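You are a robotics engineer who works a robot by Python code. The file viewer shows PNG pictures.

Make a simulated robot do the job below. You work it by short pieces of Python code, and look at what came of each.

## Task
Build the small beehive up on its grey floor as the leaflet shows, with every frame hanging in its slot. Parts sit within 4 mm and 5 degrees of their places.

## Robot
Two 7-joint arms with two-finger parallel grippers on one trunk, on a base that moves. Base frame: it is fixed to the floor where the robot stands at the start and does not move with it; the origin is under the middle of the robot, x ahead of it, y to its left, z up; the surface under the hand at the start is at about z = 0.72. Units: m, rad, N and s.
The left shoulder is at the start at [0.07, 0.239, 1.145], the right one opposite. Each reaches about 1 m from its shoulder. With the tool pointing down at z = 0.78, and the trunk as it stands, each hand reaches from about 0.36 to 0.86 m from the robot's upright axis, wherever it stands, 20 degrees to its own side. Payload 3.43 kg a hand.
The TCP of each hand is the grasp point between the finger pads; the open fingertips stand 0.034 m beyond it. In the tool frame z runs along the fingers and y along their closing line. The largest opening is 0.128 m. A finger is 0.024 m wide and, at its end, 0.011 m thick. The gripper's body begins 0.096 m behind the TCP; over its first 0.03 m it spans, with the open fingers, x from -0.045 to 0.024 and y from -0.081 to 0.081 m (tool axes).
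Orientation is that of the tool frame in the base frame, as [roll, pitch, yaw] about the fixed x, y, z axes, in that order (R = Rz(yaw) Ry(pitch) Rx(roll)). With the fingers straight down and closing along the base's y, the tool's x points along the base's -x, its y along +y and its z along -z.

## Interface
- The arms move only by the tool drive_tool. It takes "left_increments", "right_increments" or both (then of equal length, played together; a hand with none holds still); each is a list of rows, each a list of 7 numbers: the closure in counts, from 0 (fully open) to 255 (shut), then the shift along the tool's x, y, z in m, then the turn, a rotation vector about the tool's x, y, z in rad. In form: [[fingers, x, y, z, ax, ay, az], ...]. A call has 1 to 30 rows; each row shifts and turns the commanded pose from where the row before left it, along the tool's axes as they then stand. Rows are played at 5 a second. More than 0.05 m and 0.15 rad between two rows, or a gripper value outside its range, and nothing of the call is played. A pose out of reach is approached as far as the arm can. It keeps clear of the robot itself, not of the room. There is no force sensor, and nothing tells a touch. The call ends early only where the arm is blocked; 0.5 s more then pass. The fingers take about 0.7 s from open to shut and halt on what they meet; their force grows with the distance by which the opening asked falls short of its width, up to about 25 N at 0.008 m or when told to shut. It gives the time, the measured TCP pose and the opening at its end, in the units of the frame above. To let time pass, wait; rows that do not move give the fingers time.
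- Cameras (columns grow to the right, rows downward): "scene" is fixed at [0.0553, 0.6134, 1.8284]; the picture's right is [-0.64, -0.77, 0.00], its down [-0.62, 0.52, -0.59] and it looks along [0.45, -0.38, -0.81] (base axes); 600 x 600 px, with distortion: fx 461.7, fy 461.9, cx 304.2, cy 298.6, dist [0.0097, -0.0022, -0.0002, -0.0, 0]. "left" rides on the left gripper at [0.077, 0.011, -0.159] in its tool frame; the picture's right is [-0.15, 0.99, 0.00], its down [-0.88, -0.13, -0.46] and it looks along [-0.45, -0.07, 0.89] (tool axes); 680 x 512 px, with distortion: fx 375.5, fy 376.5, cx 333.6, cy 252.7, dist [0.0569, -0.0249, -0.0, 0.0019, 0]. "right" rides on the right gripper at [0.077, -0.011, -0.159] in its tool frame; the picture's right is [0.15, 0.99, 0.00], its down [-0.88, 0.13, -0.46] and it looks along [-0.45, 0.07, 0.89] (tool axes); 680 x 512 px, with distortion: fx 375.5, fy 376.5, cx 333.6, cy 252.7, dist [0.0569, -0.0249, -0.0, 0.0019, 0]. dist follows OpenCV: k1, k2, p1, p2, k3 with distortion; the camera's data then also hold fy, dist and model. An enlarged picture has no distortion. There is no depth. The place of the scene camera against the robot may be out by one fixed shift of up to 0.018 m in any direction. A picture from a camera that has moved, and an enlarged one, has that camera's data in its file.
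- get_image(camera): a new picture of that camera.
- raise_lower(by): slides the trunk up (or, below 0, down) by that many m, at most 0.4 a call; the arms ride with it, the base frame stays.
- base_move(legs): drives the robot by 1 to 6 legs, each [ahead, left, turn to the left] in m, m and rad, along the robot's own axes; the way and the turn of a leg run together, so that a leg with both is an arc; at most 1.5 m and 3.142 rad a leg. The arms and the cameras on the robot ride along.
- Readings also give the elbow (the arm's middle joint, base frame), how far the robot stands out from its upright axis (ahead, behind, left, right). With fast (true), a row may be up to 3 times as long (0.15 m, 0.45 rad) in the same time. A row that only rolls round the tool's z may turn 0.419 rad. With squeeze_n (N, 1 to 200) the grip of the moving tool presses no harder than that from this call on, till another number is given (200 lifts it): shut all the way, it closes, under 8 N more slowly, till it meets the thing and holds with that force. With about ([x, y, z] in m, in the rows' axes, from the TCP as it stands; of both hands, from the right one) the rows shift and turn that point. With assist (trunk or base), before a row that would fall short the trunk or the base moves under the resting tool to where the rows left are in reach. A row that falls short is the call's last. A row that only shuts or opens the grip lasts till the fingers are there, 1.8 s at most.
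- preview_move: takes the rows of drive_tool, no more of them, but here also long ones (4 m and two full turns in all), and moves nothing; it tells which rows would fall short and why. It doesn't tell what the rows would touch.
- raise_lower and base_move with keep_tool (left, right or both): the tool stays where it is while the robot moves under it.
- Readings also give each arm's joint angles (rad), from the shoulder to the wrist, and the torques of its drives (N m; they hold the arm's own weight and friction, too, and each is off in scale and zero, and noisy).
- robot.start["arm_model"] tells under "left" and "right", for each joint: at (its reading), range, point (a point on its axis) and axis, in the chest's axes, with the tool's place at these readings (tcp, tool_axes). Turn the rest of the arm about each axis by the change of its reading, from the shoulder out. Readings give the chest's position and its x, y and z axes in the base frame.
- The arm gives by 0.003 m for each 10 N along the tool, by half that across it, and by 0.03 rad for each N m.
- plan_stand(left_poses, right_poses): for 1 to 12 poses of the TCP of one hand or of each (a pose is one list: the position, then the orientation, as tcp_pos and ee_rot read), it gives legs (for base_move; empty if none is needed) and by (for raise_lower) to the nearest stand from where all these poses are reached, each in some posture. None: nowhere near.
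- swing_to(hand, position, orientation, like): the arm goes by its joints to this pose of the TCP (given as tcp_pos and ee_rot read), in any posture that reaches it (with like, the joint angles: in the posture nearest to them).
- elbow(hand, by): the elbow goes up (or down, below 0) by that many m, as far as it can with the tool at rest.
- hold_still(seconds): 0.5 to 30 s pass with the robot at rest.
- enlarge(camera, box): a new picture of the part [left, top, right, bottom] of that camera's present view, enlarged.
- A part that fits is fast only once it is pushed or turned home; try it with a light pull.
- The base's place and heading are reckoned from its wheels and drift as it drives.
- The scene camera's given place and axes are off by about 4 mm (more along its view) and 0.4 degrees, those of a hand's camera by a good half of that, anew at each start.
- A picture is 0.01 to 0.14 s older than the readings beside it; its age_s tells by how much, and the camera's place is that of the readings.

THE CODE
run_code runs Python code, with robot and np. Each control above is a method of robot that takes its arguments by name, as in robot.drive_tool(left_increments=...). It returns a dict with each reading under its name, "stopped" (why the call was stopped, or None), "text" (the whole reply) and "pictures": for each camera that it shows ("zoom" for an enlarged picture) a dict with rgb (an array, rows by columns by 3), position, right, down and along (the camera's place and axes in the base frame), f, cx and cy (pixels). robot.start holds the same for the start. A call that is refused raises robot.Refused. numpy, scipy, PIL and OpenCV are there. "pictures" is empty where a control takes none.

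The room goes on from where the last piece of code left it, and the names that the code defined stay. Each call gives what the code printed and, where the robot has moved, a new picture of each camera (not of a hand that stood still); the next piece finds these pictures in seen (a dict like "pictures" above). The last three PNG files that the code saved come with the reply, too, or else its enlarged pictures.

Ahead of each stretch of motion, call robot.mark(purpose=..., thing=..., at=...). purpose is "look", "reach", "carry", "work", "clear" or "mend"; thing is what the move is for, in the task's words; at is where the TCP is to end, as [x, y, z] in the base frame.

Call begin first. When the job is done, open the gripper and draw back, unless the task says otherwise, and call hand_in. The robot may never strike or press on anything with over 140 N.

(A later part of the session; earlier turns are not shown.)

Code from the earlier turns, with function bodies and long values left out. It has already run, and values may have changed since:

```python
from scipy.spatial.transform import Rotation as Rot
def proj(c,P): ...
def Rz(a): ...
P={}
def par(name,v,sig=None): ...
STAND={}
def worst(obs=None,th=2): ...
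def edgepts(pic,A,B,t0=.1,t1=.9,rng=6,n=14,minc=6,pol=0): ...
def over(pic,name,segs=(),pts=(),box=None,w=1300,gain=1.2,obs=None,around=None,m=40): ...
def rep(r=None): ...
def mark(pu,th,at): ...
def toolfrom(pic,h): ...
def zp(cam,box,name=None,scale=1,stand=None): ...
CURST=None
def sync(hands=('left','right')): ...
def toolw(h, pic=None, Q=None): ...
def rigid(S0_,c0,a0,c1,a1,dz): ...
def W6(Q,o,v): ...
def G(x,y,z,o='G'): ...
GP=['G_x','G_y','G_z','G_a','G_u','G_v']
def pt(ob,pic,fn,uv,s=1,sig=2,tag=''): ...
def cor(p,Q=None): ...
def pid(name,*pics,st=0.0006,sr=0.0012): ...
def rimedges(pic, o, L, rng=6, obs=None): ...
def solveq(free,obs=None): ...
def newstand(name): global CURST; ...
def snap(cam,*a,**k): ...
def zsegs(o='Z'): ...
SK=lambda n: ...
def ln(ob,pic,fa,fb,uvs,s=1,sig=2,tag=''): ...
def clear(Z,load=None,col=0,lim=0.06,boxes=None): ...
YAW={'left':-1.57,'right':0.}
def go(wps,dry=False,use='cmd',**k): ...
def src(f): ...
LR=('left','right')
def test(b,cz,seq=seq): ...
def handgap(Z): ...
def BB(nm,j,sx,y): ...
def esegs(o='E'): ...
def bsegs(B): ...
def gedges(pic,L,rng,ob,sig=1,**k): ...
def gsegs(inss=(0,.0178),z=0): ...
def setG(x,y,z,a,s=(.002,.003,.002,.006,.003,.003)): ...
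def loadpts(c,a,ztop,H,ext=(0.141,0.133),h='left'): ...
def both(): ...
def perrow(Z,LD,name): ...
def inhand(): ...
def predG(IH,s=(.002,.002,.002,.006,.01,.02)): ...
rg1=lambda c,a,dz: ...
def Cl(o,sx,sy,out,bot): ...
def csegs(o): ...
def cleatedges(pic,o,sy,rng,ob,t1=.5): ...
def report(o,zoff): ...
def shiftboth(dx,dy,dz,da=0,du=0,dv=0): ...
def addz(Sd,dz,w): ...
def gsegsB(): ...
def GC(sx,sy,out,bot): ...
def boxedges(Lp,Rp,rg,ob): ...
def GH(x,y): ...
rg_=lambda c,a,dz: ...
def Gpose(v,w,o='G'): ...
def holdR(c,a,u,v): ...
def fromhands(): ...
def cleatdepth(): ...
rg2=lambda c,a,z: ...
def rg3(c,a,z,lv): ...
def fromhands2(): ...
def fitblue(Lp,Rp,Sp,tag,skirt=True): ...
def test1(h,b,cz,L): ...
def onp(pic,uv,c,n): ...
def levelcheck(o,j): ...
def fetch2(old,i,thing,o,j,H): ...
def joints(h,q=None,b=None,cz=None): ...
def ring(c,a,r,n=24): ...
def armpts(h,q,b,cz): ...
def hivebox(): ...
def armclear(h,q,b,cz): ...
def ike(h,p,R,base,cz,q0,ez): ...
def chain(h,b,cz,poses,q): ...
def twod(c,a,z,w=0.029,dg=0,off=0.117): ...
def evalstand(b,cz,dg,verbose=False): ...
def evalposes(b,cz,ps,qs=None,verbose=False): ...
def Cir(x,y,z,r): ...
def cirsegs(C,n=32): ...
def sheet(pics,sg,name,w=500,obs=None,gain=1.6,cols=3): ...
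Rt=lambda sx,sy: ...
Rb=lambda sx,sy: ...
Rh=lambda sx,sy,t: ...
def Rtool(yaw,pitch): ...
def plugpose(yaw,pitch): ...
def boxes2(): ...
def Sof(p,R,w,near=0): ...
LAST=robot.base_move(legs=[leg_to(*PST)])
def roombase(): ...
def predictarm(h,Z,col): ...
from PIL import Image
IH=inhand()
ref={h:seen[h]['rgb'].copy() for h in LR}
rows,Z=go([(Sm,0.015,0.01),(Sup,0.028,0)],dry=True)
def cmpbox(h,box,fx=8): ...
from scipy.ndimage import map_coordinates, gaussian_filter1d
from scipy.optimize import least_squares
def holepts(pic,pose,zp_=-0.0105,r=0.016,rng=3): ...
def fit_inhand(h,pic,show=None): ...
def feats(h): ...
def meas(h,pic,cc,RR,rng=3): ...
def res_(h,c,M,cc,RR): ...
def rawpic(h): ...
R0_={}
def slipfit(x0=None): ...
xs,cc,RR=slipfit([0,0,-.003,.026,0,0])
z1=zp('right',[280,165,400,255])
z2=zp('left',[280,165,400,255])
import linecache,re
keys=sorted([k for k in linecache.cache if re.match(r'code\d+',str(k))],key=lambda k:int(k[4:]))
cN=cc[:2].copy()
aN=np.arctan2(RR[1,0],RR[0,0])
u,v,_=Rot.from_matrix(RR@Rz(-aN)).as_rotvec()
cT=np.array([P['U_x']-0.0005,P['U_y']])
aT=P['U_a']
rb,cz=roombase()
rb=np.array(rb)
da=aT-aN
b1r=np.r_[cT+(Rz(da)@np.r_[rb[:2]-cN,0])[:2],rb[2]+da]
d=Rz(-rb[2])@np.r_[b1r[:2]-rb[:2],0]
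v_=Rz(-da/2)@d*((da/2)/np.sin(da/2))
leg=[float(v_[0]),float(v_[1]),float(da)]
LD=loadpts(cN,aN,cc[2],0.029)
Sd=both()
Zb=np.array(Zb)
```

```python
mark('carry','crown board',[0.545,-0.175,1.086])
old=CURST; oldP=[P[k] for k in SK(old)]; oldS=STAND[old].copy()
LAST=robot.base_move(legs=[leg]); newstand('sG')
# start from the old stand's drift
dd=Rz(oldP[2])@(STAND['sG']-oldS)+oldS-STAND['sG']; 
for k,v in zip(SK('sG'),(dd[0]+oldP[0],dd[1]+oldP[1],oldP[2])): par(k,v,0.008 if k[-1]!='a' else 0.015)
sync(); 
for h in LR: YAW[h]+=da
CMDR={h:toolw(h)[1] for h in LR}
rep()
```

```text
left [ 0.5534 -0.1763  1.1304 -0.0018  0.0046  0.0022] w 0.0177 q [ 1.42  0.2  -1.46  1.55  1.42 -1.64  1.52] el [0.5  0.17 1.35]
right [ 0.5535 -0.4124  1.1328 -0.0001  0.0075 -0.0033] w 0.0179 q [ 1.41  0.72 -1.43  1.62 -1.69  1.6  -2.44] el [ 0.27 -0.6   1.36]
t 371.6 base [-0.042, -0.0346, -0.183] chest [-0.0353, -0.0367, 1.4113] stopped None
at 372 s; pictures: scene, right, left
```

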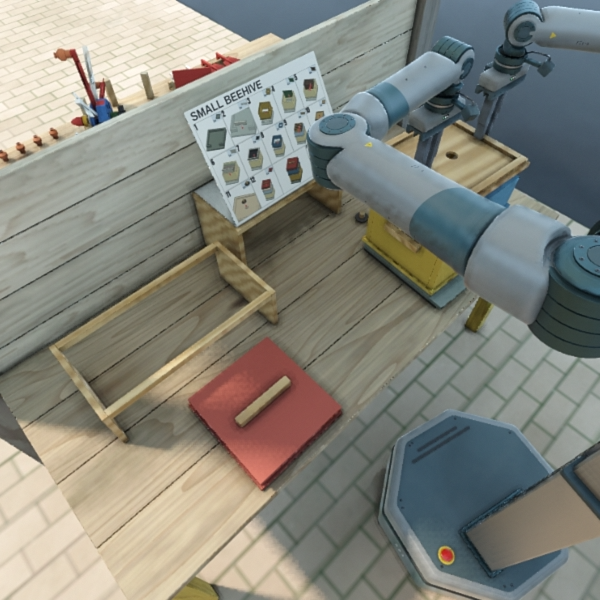

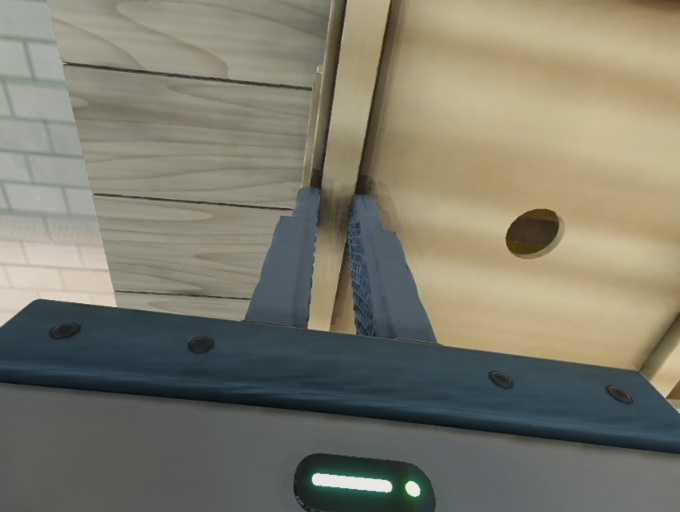

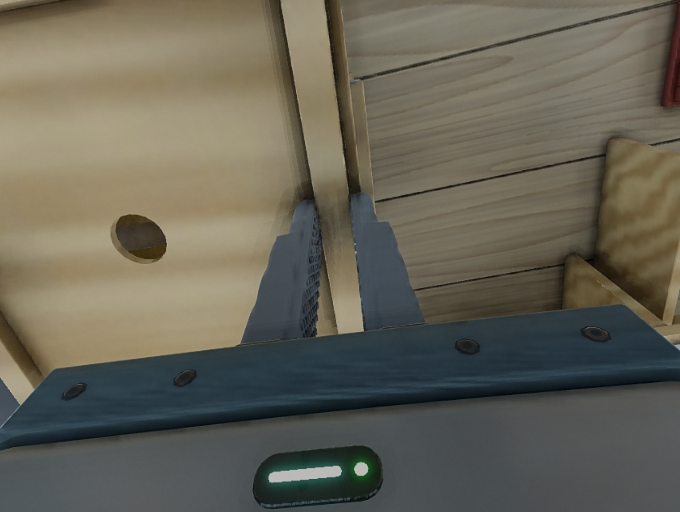

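```python
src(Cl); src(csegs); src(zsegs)
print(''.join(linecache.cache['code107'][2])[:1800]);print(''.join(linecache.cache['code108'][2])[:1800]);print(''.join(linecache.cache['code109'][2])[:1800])
xs,cc,RR=slipfit(xs)
aN=np.arctan2(RR[1,0],RR[0,0]); u,v,_=Rot.from_matrix(RR@Rz(-aN)).as_rotvec(); setG(*cc,aN); P['G_u']=u;P['G_v']=v; report('U',0.016)
L3=snap('left',[200,0,480,345],(1,2),3); R3=snap('right',[200,0,480,345],(1,2),3); SC2=snap('scene',[350,100,550,300],(2,2),6)
sg=gsegs()+csegs('U')
over(L3,'a.png',sg,w=1000,gain=1.5);over(R3,'b.png',sg,w=1000,gain=1.4);over(SC2,'c.png',sg+esegs('U'),w=1200,gain=1);
```

```text
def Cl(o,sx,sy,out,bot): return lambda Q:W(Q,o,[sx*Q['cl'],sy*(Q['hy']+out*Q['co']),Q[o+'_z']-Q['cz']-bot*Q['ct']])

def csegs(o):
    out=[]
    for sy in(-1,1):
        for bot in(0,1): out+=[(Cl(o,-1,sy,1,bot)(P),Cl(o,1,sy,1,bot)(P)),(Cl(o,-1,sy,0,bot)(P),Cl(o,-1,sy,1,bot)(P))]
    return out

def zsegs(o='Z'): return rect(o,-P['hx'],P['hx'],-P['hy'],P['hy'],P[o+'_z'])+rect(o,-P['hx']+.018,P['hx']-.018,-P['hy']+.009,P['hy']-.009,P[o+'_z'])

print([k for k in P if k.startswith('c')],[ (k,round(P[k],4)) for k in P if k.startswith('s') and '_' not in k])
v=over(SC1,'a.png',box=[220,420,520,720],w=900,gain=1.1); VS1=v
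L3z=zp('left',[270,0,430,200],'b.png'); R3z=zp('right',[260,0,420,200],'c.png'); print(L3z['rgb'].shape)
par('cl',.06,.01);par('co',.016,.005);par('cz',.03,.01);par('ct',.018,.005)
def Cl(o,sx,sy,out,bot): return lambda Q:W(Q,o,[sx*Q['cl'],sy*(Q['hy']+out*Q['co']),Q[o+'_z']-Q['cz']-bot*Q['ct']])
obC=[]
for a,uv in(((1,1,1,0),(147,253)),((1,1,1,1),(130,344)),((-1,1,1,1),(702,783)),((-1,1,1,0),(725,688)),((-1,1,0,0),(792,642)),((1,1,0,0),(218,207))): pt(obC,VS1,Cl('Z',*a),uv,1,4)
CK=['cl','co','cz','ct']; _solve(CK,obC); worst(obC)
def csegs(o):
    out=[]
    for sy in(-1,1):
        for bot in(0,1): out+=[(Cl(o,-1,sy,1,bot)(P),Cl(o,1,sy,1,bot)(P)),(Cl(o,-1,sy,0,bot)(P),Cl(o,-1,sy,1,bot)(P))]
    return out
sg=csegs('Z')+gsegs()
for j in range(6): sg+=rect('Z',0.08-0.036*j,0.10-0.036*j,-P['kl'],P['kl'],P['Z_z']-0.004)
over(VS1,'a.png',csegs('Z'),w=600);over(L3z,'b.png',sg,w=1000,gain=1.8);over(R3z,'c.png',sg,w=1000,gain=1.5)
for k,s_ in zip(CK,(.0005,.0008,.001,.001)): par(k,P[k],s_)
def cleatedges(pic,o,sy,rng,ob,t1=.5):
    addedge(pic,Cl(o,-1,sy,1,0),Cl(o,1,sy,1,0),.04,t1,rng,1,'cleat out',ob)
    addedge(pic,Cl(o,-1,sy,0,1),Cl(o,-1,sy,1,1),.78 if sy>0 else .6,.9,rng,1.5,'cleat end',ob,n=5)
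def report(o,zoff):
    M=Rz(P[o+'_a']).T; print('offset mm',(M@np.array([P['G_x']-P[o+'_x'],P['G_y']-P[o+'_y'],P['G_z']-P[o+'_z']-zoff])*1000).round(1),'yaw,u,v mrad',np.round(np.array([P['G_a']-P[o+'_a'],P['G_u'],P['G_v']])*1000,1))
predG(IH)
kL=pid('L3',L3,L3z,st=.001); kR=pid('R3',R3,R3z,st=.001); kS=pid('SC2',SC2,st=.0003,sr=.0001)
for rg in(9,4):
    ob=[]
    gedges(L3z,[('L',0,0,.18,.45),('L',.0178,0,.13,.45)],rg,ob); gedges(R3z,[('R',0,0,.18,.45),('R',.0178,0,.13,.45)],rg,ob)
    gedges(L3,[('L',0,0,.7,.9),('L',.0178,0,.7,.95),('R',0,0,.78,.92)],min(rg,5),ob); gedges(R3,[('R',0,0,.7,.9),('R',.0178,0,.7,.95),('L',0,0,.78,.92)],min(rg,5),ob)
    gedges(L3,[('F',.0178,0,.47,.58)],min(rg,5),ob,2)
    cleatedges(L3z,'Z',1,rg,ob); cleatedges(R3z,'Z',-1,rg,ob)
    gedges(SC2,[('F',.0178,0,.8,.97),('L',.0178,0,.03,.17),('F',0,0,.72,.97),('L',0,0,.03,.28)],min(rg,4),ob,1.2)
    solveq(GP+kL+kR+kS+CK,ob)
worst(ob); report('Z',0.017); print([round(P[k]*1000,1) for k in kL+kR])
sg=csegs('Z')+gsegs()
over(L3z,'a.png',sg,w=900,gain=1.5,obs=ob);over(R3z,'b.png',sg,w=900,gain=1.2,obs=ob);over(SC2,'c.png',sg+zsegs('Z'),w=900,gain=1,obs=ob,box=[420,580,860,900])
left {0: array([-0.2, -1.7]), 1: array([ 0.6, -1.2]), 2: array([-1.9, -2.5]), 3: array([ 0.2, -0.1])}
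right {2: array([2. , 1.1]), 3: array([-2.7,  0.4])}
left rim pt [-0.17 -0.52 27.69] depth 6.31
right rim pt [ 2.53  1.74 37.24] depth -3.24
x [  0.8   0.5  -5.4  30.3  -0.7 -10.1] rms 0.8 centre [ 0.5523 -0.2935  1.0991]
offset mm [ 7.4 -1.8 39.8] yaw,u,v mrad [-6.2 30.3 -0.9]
at 372 s; pictures: a.png, b.png, c.png
```

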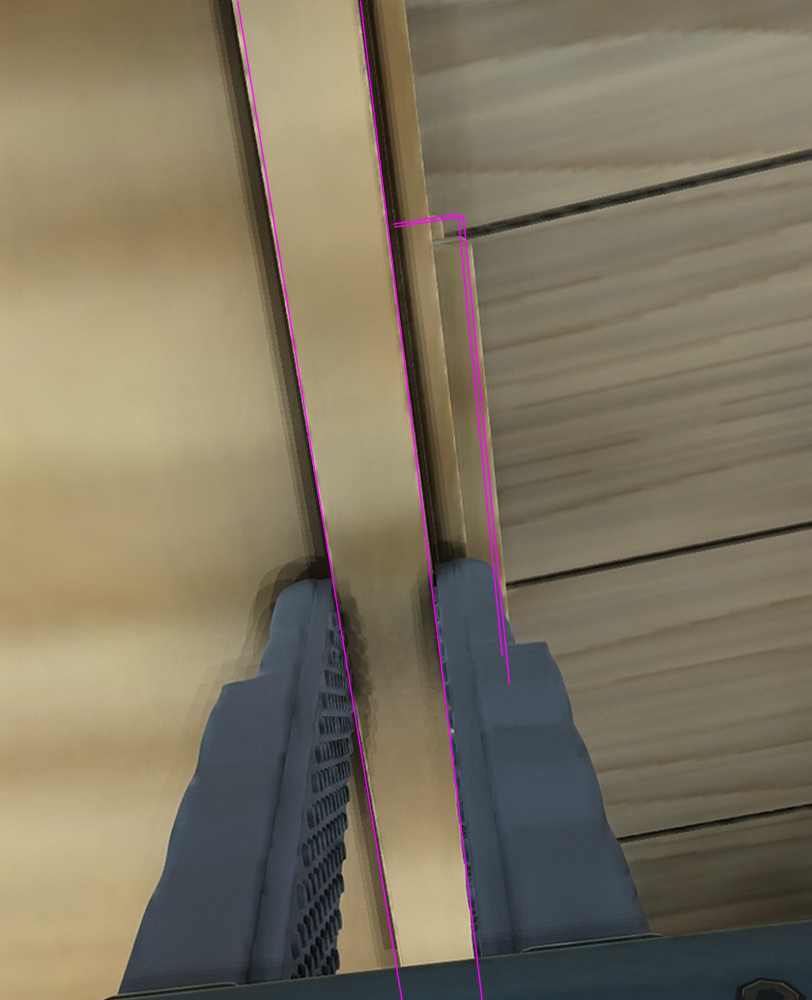

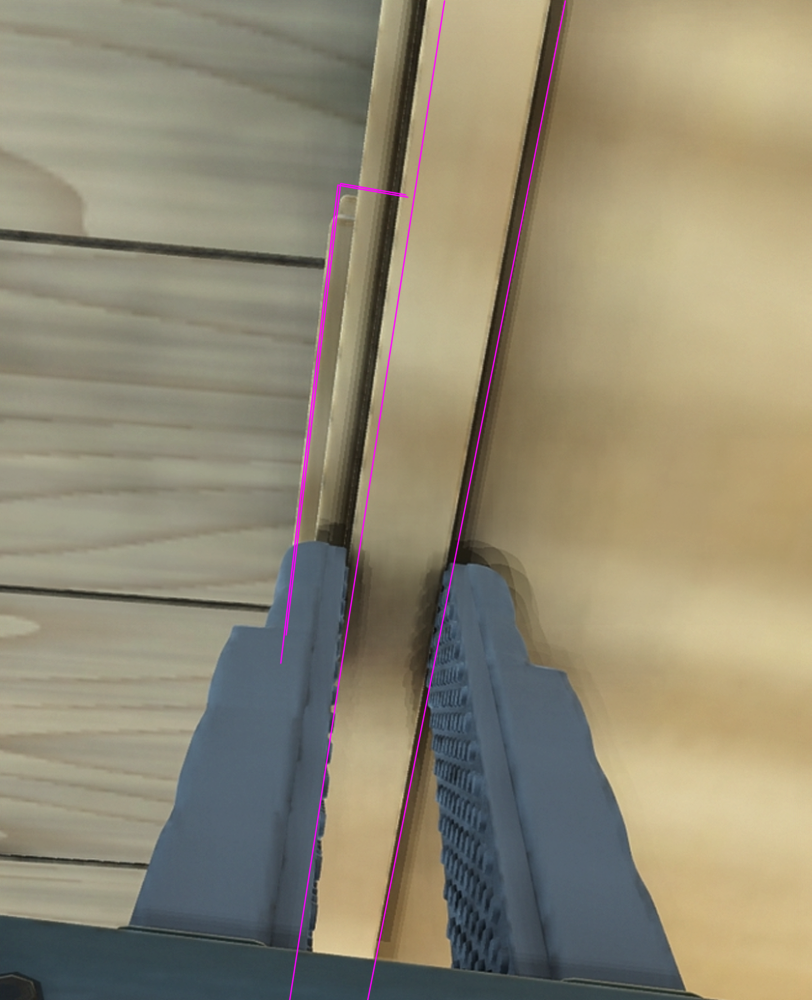

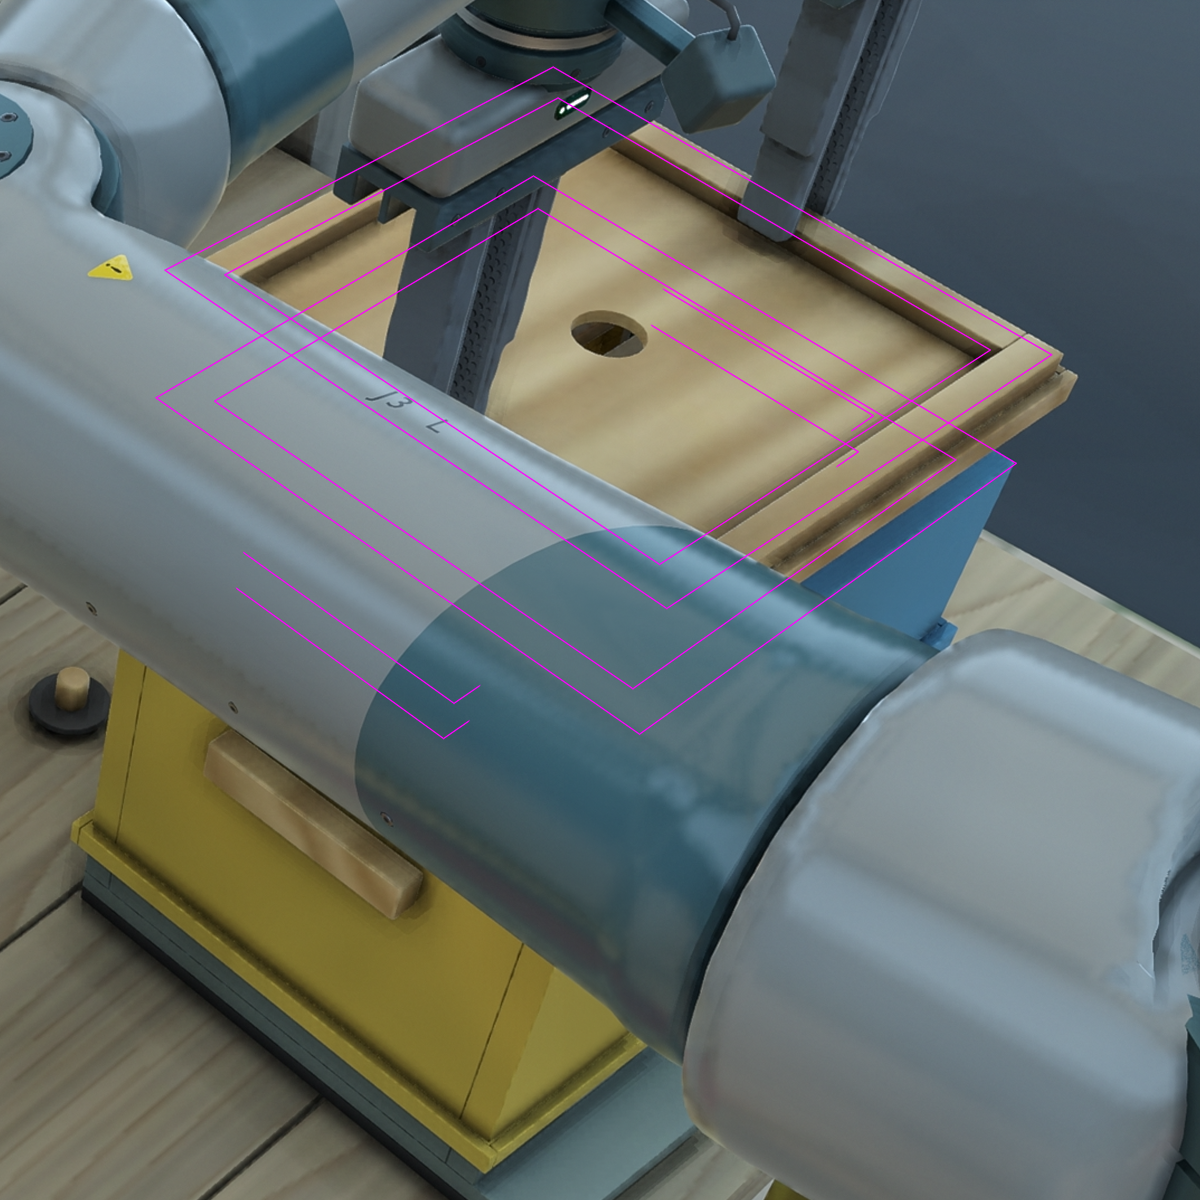

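```python
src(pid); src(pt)
L4=snap('left',[0,0,480,420],(2,2),2.5); R4=snap('right',[200,0,680,420],(2,2),2.5)
HL=zp('left',[98,200,178,280]); HR=zp('right',[495,194,575,274])
HS=zp('scene',[435,140,470,172]) 
def holeobs(pic,ob,rng=8,sig=1.5,n=16):
    c=cor(pic); im=pic['rgb'].astype(float); C=lambda t:(lambda Q:W6(Q,'G',[Q['hr']*np.cos(t),Q['hr']*np.sin(t),-Q['hd']]))
    ctr=proj(c,W6(P,'G',[0,0,-P['hd']]))
    for t in np.linspace(0,2*np.pi,n,endpoint=False):
        p=proj(c,C(t)(P)); d=proj(c,C(t+.01)(P))-p; d/=np.linalg.norm(d); nn=np.array([-d[1],d[0]]); nn*=np.sign(nn@(p-ctr))
        s=np.arange(-rng-6,rng+10.01,.25); Gd=p+s[:,None,None]*nn+np.linspace(-2,2,5)[None,:,None]*d
        pr=np.stack([map_coordinates(im[...,k],[Gd[...,1],Gd[...,0]],order=1).mean(1) for k in range(3)],-1)
        g=np.linalg.norm(gaussian_filter1d(pr,5,axis=0,order=1),axis=1)*4; g[:10]=0; g[-10:]=0
        pk=[i for i in range(1,len(s)-1) if g[i]>=g[i-1] and g[i]>g[i+1] and g[i]>max(2.5,.2*g.max())]
        if not pk: continue
        q=p+s[pk[-1]]*nn
        ob.append((pic,'l',(lambda Q,t=t:[C(t-.02)(Q),C(t+.02)(Q)]),q[None],sig,'hole'))
par('hr',.016,.001); par('hd',.0105,.001)
kL=pid('L3b',L3,L4,HL,st=.0012); kR=pid('R3b',R3,R4,HR,st=.0012); kS=pid('SC2b',SC2,HS,st=.0006,sr=.0001)
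setG(*cc,aN,(.01,.01,.005,.02,.03,.02)); P['G_u']=u
CK=['cl','co','cz','ct']
def build(rg):
    ob=[]
    gedges(L3,[('L',0,0,.15,.42),('L',.0178,0,.13,.42),('L',.0178,0,.7,.95)],rg,ob); gedges(R3,[('R',0,0,.15,.42),('R',.0178,0,.13,.42),('R',.0178,0,.7,.95)],rg,ob)
    gedges(L4,[('R',0,0,.78,.92),('R',.0178,0,.66,.92)],min(rg,6),ob); gedges(R4,[('L',0,0,.78,.92),('L',.0178,0,.7,.9)],min(rg,6),ob)
    holeobs(HL,ob,rg+8,3); holeobs(HR,ob,rg+8,3)
    gedges(SC2,[('F',.0178,0,.03,.75),('F',0,0,.05,.7),('R',.0178,0,.03,.42),('R',0,0,.05,.45),('R',.0178,0,.68,.95),('B',.0178,0,.65,.95),('B',0,0,.62,.88)],min(rg,7),ob,1)
    return ob
# the cleats' near top corners, picked by hand below
v1=over(L3,'a.png',csegs('U'),box=[330,170,560,330],w=1000,gain=1.8); v2=over(R3,'b.png',csegs('U'),box=[260,140,490,300],w=1000,gain=1.6)
print(L3['rgb'].shape)
```

```text
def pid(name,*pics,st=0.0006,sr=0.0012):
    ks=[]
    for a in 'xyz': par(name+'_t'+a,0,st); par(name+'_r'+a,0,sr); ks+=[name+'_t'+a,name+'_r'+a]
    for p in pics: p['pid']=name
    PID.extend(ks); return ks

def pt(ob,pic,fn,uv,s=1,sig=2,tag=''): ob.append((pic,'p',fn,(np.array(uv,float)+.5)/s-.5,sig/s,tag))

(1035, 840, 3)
at 372 s; pictures: a.png, b.png
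```

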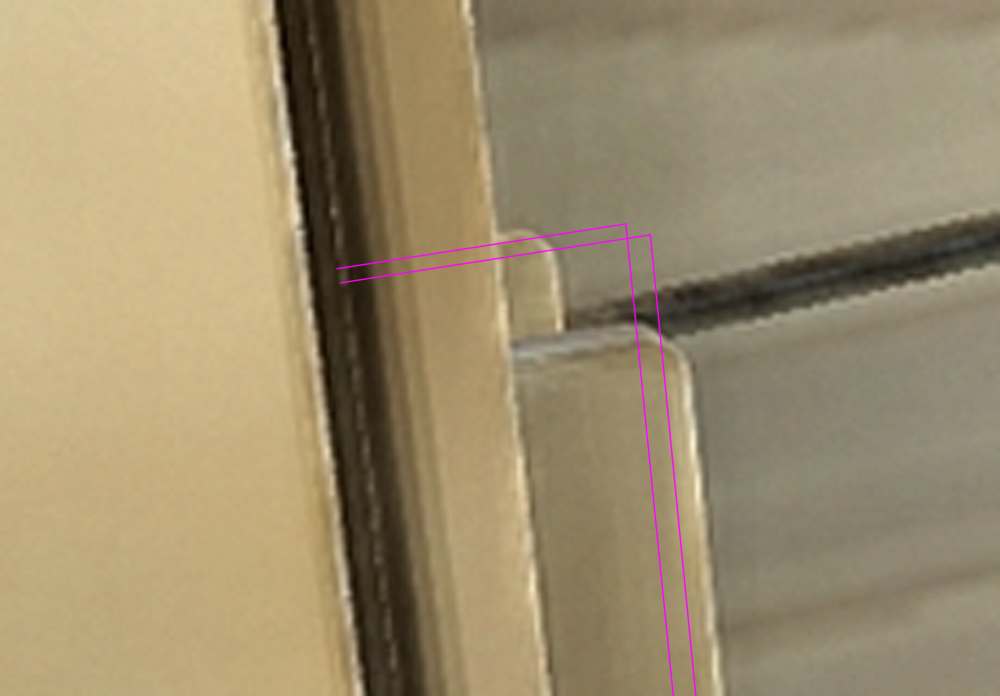

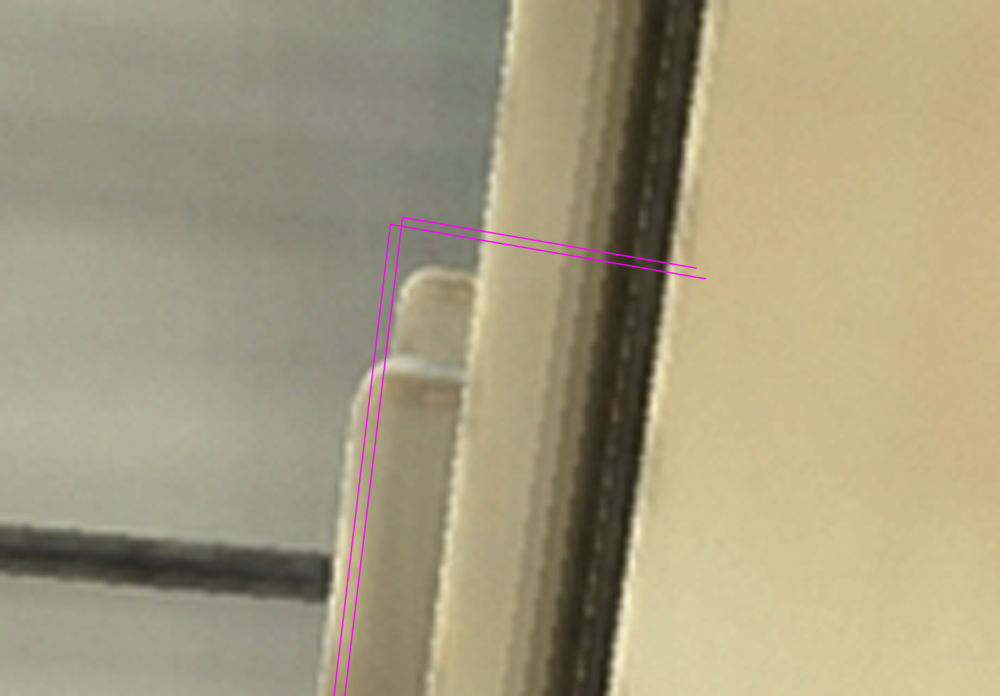

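```python
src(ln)
def cleatobs(ob):
    def L_(v,fa,fb,pts,sig,tag): ob.append((v,'l',(lambda Q:[fa(Q),fb(Q)]),np.array(pts,float),sig,tag))
    L_(v1,Cl('U',-1,1,0,1),Cl('U',-1,1,1,1),[(520,340),(620,325)],5,'Uend'); L_(v1,Cl('U',-1,1,1,0),Cl('U',1,1,1,0),[(695,420),(724,690)],4,'Uout')
    L_(v2,Cl('U',-1,-1,0,1),Cl('U',-1,-1,1,1),[(405,354),(462,362)],5,'Uend'); L_(v2,Cl('U',-1,-1,1,0),Cl('U',1,-1,1,0),[(349,420),(320,690)],4,'Uout')
    L_(v1,Cl('Z',-1,1,0,1),Cl('Z',-1,1,1,1),[(505,232)],6,'Zend'); L_(v2,Cl('Z',-1,-1,0,1),Cl('Z',-1,-1,1,1),[(455,268)],6,'Zend')
    L_(v1,Cl('Z',-1,1,1,0),Cl('Z',1,1,1,0),[(566,310)],5,'Zout'); L_(v2,Cl('Z',-1,-1,1,0),Cl('Z',1,-1,1,0),[(391,335)],5,'Zout')
ob=[]; cleatobs(ob); solveq(SK('sG'),ob)
predG(IH,(.004,.004,.006,.01,.04,.02)); P['G_z']-=.0035; P['G_u']=.025; P['G_a']-=.007
for rg in(9,5,4):
    ob=build(rg); cleatobs(ob); cleatedges(L3,'U',1,4,ob,.45); cleatedges(R3,'U',-1,4,ob,.45); ob=[o for o in ob if o[5]!='cleat end']
    rimedges(SC2,'U',[('F','o',.01,.13)],3,ob)
    solveq(GP+SK('sG')+kL+kR+kS+CK+['hr','hd'],ob)
worst(ob); report('U',0.016); print([round(P[k]*1000,1) for k in kL+kR+kS])
for h,sg_,pic in(('left',1,L3),('right',-1,R3)):
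    c=cor(pic); p,R=toolfrom(c,h); g=R.T@(G(0,sg_*(P['hy']-.009),0)(P)-p); print(h,(g*1000).round(1))
sg=gsegs()+csegs('U')
over(L4,'a.png',sg,w=1000,gain=1.5,obs=ob);over(R4,'b.png',sg,w=1000,gain=1.4,obs=ob);over(SC2,'c.png',sg+esegs('U'),w=1200,gain=1,obs=ob,box=[500,50,1150,700]);
```

```text
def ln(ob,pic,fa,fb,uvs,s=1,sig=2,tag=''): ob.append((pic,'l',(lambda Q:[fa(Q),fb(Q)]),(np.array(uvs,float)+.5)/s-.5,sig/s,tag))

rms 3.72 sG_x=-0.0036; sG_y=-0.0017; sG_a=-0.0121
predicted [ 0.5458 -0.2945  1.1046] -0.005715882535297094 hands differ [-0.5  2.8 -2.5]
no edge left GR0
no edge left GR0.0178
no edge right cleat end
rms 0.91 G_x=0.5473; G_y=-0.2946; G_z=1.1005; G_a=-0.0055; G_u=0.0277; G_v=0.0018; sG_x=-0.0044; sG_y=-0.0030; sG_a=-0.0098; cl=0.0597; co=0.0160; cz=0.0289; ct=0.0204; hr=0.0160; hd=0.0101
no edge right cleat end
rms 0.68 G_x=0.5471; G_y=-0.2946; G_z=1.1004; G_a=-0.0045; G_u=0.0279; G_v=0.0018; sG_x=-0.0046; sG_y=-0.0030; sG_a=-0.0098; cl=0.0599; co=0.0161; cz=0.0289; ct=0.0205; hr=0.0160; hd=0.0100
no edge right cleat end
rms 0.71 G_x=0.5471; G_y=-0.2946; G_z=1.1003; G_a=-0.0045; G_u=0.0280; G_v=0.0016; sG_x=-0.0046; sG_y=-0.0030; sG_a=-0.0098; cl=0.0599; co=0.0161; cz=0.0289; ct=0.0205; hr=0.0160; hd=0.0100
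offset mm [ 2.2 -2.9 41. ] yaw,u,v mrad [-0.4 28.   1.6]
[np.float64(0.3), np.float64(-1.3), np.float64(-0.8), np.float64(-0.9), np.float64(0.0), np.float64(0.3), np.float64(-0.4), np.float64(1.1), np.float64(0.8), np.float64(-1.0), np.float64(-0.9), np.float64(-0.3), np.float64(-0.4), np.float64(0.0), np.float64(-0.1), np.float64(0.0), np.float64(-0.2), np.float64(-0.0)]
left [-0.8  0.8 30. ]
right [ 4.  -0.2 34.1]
at 372 s; pictures: a.png, b.png, c.png
```

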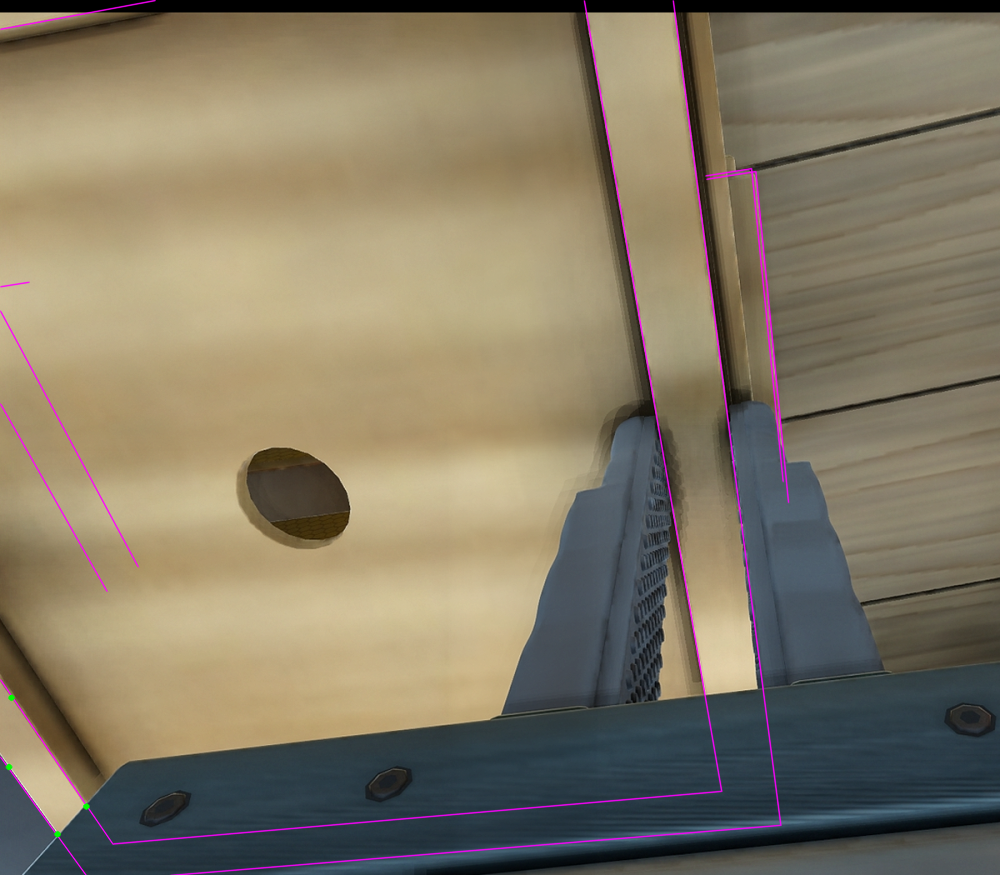

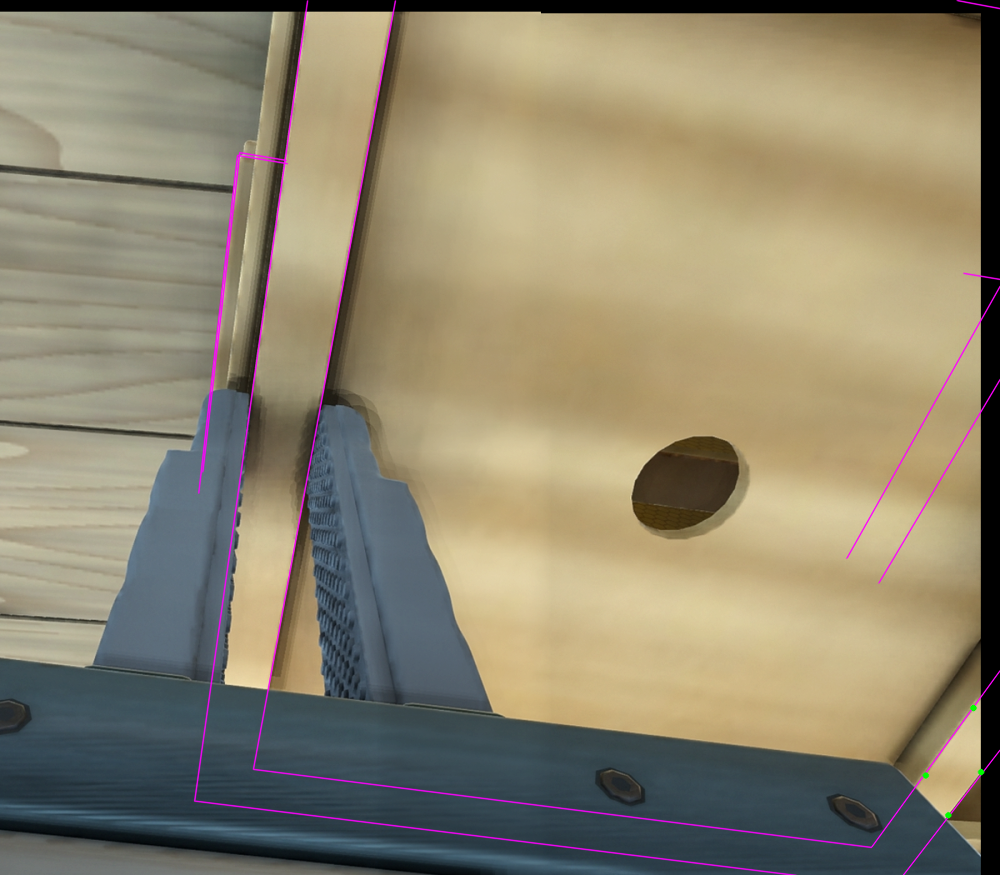

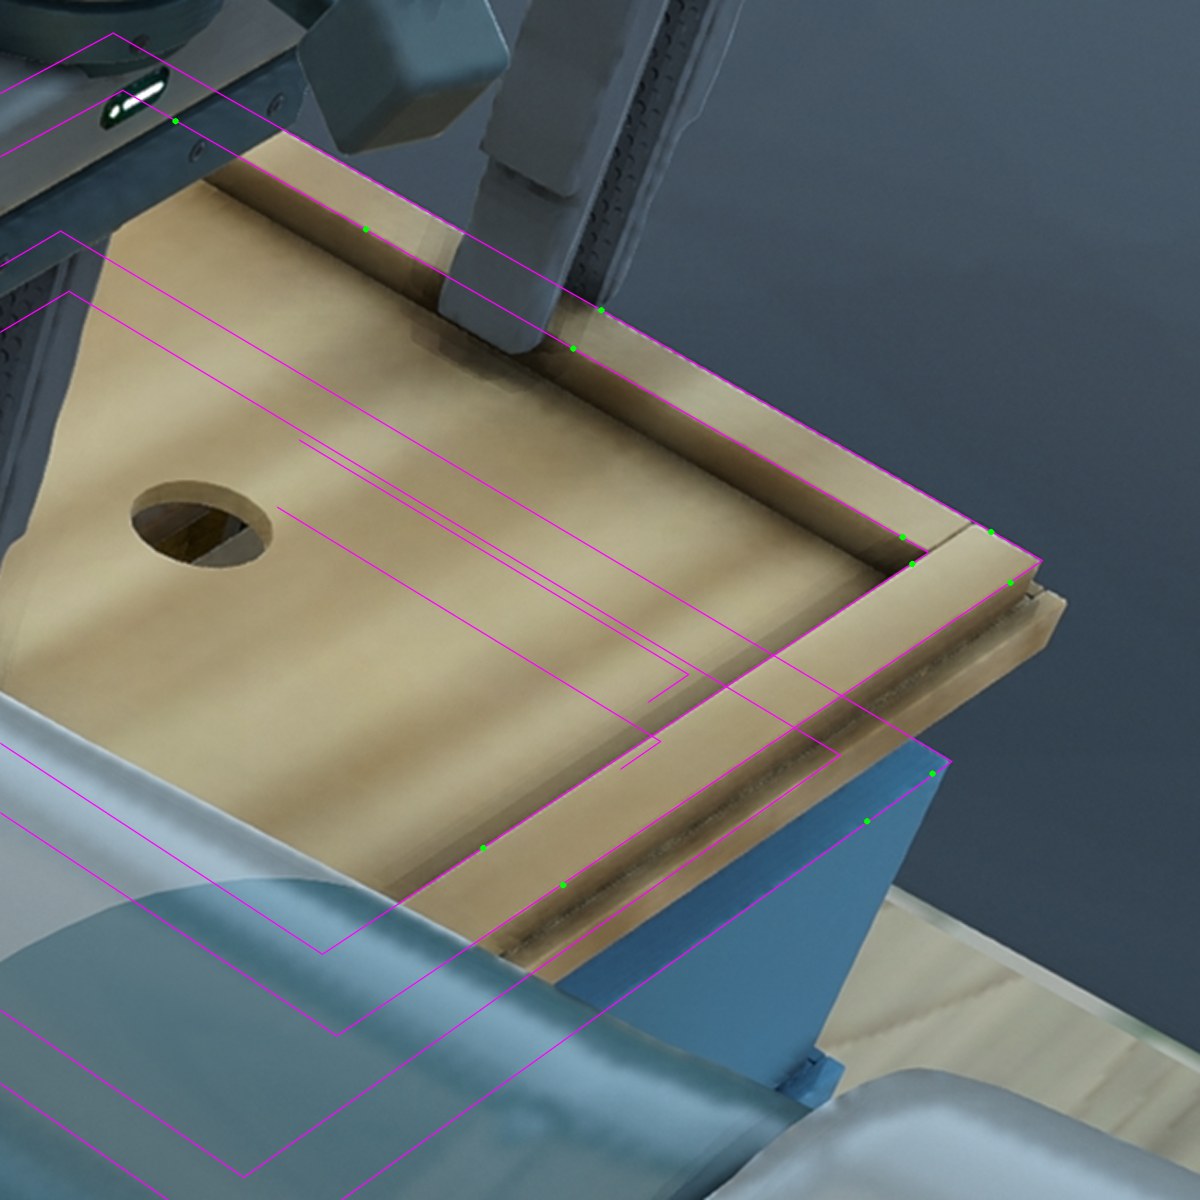

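```python
IH2=inhand(); dv=toolw('left')[0]-toolw('right')[0]; IH2['da']=P['G_a']-np.arctan2(-dv[0],dv[1])
mark('carry','crown board',[0.545,-0.175,1.088])
go([(shiftboth(-.0012,.0012,-.006),0.004,0.002),(shiftboth(-.0025,.0024,-.021),0.006,0.002),(shiftboth(-.0025,.0024,-.026),0.003,0)])
predG(IH2,(.003,.003,.004,.01,.03,.02)); P['G_u']=.028; report('U',.016)
def takeall(tag):
    global L3,R3,L4,R4,HL,HR,SC2,kL,kR,kS,v1,v2
    L3=snap('left',[200,0,480,345],(1,2),3); R3=snap('right',[200,0,480,345],(1,2),3); SC2=snap('scene',[350,100,550,300],(2,2),6)
    L4=snap('left',[0,0,480,420],(2,2),2.5); R4=snap('right',[200,0,680,420],(2,2),2.5); HL=zp('left',[98,200,178,280]); HR=zp('right',[495,194,575,274])
    kL=pid('L'+tag,L3,L4,HL,st=.0012); kR=pid('R'+tag,R3,R4,HR,st=.0012); kS=pid('S'+tag,SC2,st=.0006,sr=.0001)
    v1=over(L3,'a.png',csegs('U')+csegs('Z')[2::4]+csegs('Z')[3::4],box=[330,150,560,310],w=1000,gain=1.8); v2=over(R3,'b.png',csegs('U')+csegs('Z')[2::4]+csegs('Z')[3::4],box=[260,120,490,280],w=1000,gain=1.6)
takeall('3c'); over(SC2,'c.png',gsegs()+esegs('U'),w=1200,gain=1,box=[500,100,1150,750]);
```

```text
6 rows left err [ 2.5 -2.3  1.5 -5.   3.  -1.2] w 0.0177
6 rows right err [ 1.9  1.1 -2.  -5.   5.4  2.6] w 0.0179
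predicted [ 0.5468 -0.2926  1.0742] -0.006857141352403182 hands differ [ 0.3 -3.5  2.5]
offset mm [ 1.9 -1.  14.9] yaw,u,v mrad [-2.8 28.   0. ]
at 373 s; pictures: scene, right, left, a.png, b.png, c.png
```

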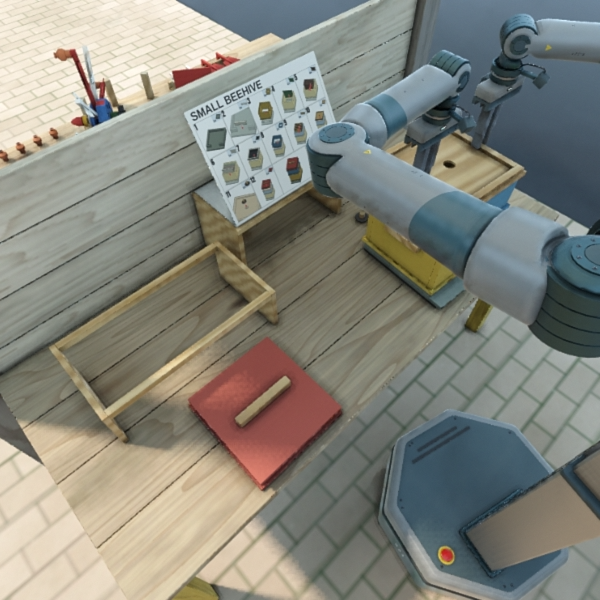

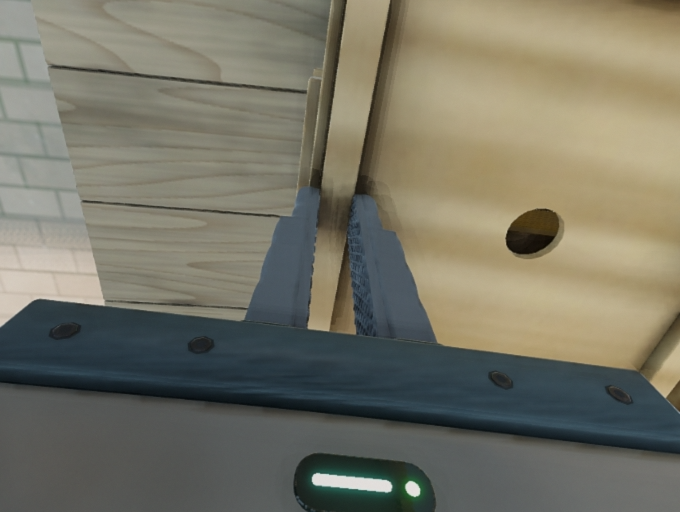

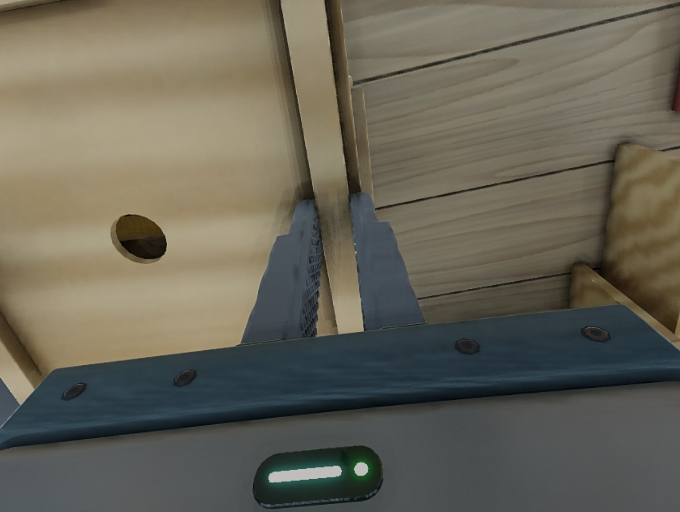

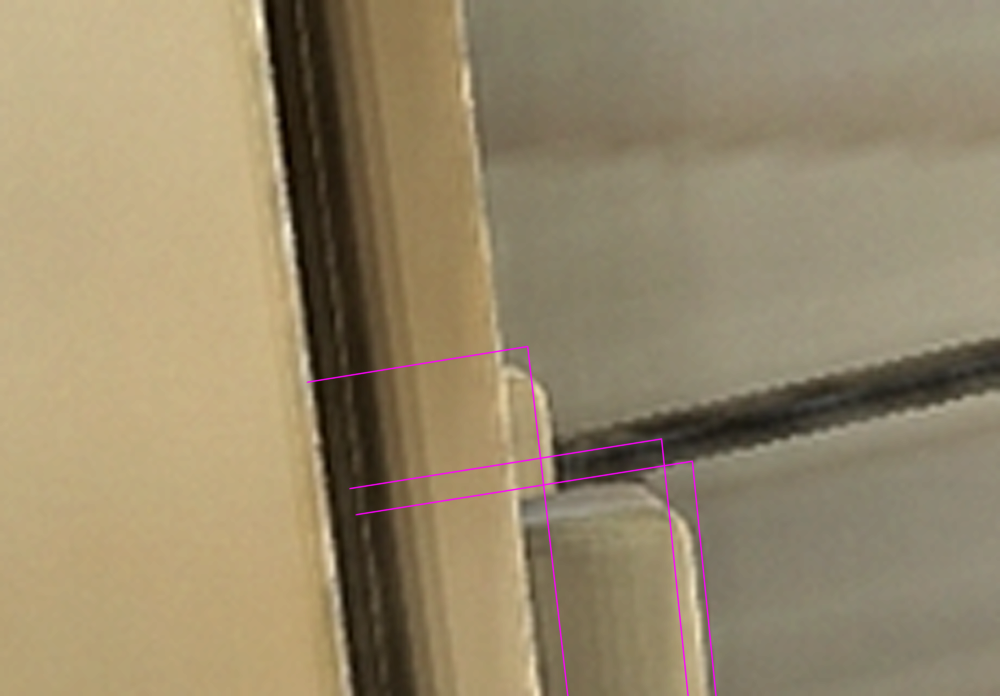

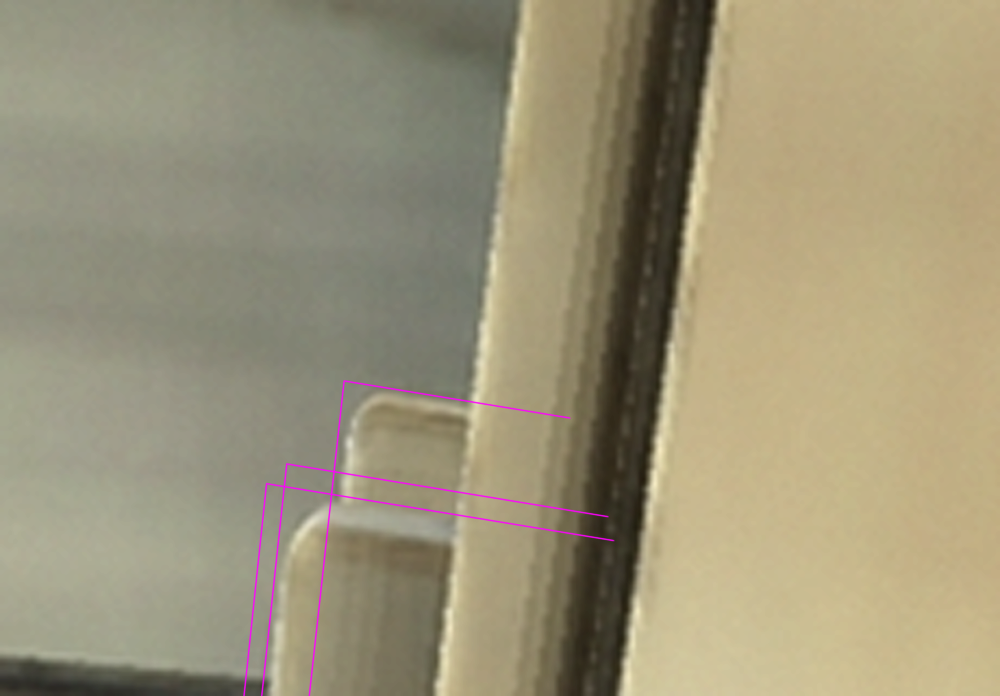

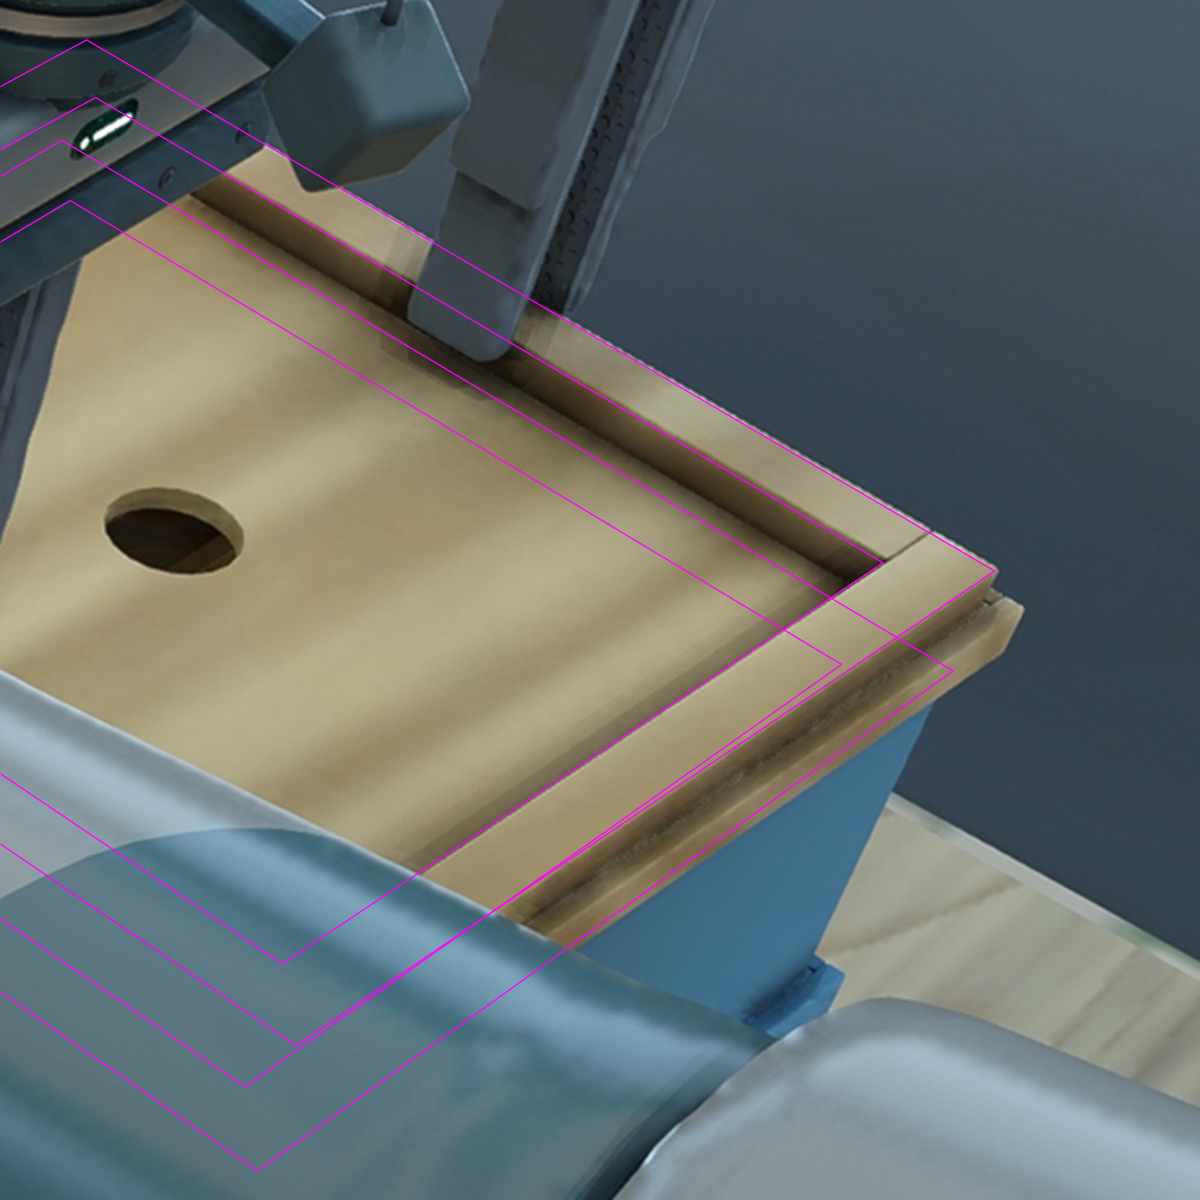

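```python
def cleatobs(ob):
    def L_(v,fa,fb,pts,sig,tag): ob.append((v,'l',(lambda Q:[fa(Q),fb(Q)]),np.array(pts,float),sig,tag))
    L_(v1,Cl('U',-1,1,0,1),Cl('U',-1,1,1,1),[(555,491),(620,480)],5,'Uend'); L_(v1,Cl('U',-1,1,1,0),Cl('U',1,1,1,0),[(697,560),(710,690)],4,'Uout')
    L_(v2,Cl('U',-1,-1,0,1),Cl('U',-1,-1,1,1),[(350,504),(450,519)],5,'Uend'); L_(v2,Cl('U',-1,-1,1,0),Cl('U',1,-1,1,0),[(282,570),(269,690)],4,'Uout')
    L_(v1,Cl('Z',-1,1,0,1),Cl('Z',-1,1,1,1),[(508,364)],6,'Zend'); L_(v2,Cl('Z',-1,-1,0,1),Cl('Z',-1,-1,1,1),[(440,397)],6,'Zend')
    L_(v1,Cl('Z',-1,1,1,0),Cl('Z',1,1,1,0),[(555,470)],5,'Zout'); L_(v2,Cl('Z',-1,-1,1,0),Cl('Z',1,-1,1,0),[(341,480)],5,'Zout')
for k,s_ in zip(SK('sG'),(.001,.001,.002)): par(k,P[k],s_)
for rg in(6,4):
    ob=build(rg); cleatobs(ob); cleatedges(L3,'U',1,4,ob,.45); cleatedges(R3,'U',-1,4,ob,.45); ob=[o for o in ob if o[5]!='cleat end']
    solveq(GP+SK('sG')+kL+kR+kS+CK+['hr','hd'],ob)
worst(ob); report('U',0.016); print([float(round(P[k]*1000,1)) for k in kL+kR+kS])
for h,sg_,pic in(('left',1,L3),('right',-1,R3)):
    c=cor(pic); p,R=toolfrom(c,h); g=R.T@(G(0,sg_*(P['hy']-.009),0)(P)-p); print(h,(g*1000).round(1))
```

```text
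no edge left GL0.0178
no edge left cleat end
no edge right cleat out
no edge right cleat end
rms 0.7 G_x=0.5459; G_y=-0.2930; G_z=1.0746; G_a=-0.0055; G_u=0.0303; G_v=0.0020; sG_x=-0.0053; sG_y=-0.0034; sG_a=-0.0090; cl=0.0594; co=0.0160; cz=0.0287; ct=0.0203; hr=0.0160; hd=0.0098
rms 0.74 G_x=0.5459; G_y=-0.2930; G_z=1.0746; G_a=-0.0054; G_u=0.0301; G_v=0.0022; sG_x=-0.0053; sG_y=-0.0033; sG_a=-0.0093; cl=0.0593; co=0.0160; cz=0.0287; ct=0.0203; hr=0.0160; hd=0.0098
right GL0.0178 [-0.7 -2.1]
right Zend [2.8]
offset mm [ 0.9 -1.4 15.3] yaw,u,v mrad [-1.3 30.1  2.2]
[-0.4, -1.0, 0.5, -0.4, -0.2, 0.9, -0.5, 0.3, -1.1, -0.9, 0.7, -0.1, 0.1, 0.0, 0.1, 0.0, -0.2, 0.0]
left [-1.   0.8 30.7]
right [ 4.1 -0.3 33.7]
at 373 s; pictures: none, as the robot has not moved
```

```python
A1=shiftboth(-.0008,.0010,-.004,.001); A2=shiftboth(-.0008,.0010,-.011,.001); A3=shiftboth(-.0008,.0012,-.014,.001); A3['left'][2]-=.0068
go([(A1,0.002,0.001),(A2,0.0035,0.002),(A3,0.004,0)])
setG(P['U_x'],P['U_y'],P['U_z']+.016,P['U_a'],(.003,.003,.004,.01,.03,.02))
takeall('3d'); over(SC2,'c.png',gsegs()+esegs('U'),w=1200,gain=1,box=[450,150,1100,800]); rep()
```

```text
7 rows left err [-0.9  0.4  1.9 -1.2 -8.5 -1.7] w 0.0177
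7 rows right err [-0.4 -0.8  3.5 -1.5 -2.5  0.4] w 0.0179
left [ 0.5453 -0.175   1.0869 -0.0035 -0.003   0.0002] w 0.0177 q [ 1.35  0.21 -1.49  1.55  1.35 -1.6   1.51] el [0.49 0.17 1.32]
right [ 0.545  -0.4089  1.0943 -0.0021  0.0066 -0.0021] w 0.0179 q [ 1.35  0.71 -1.45  1.62 -1.74  1.55 -2.44] el [ 0.27 -0.6   1.34]
t 374.9 base [-0.0419, -0.0346, -0.183] chest [-0.0349, -0.0367, 1.4116] stopped None
at 375 s; pictures: scene, right, left, a.png, b.png, c.png
```

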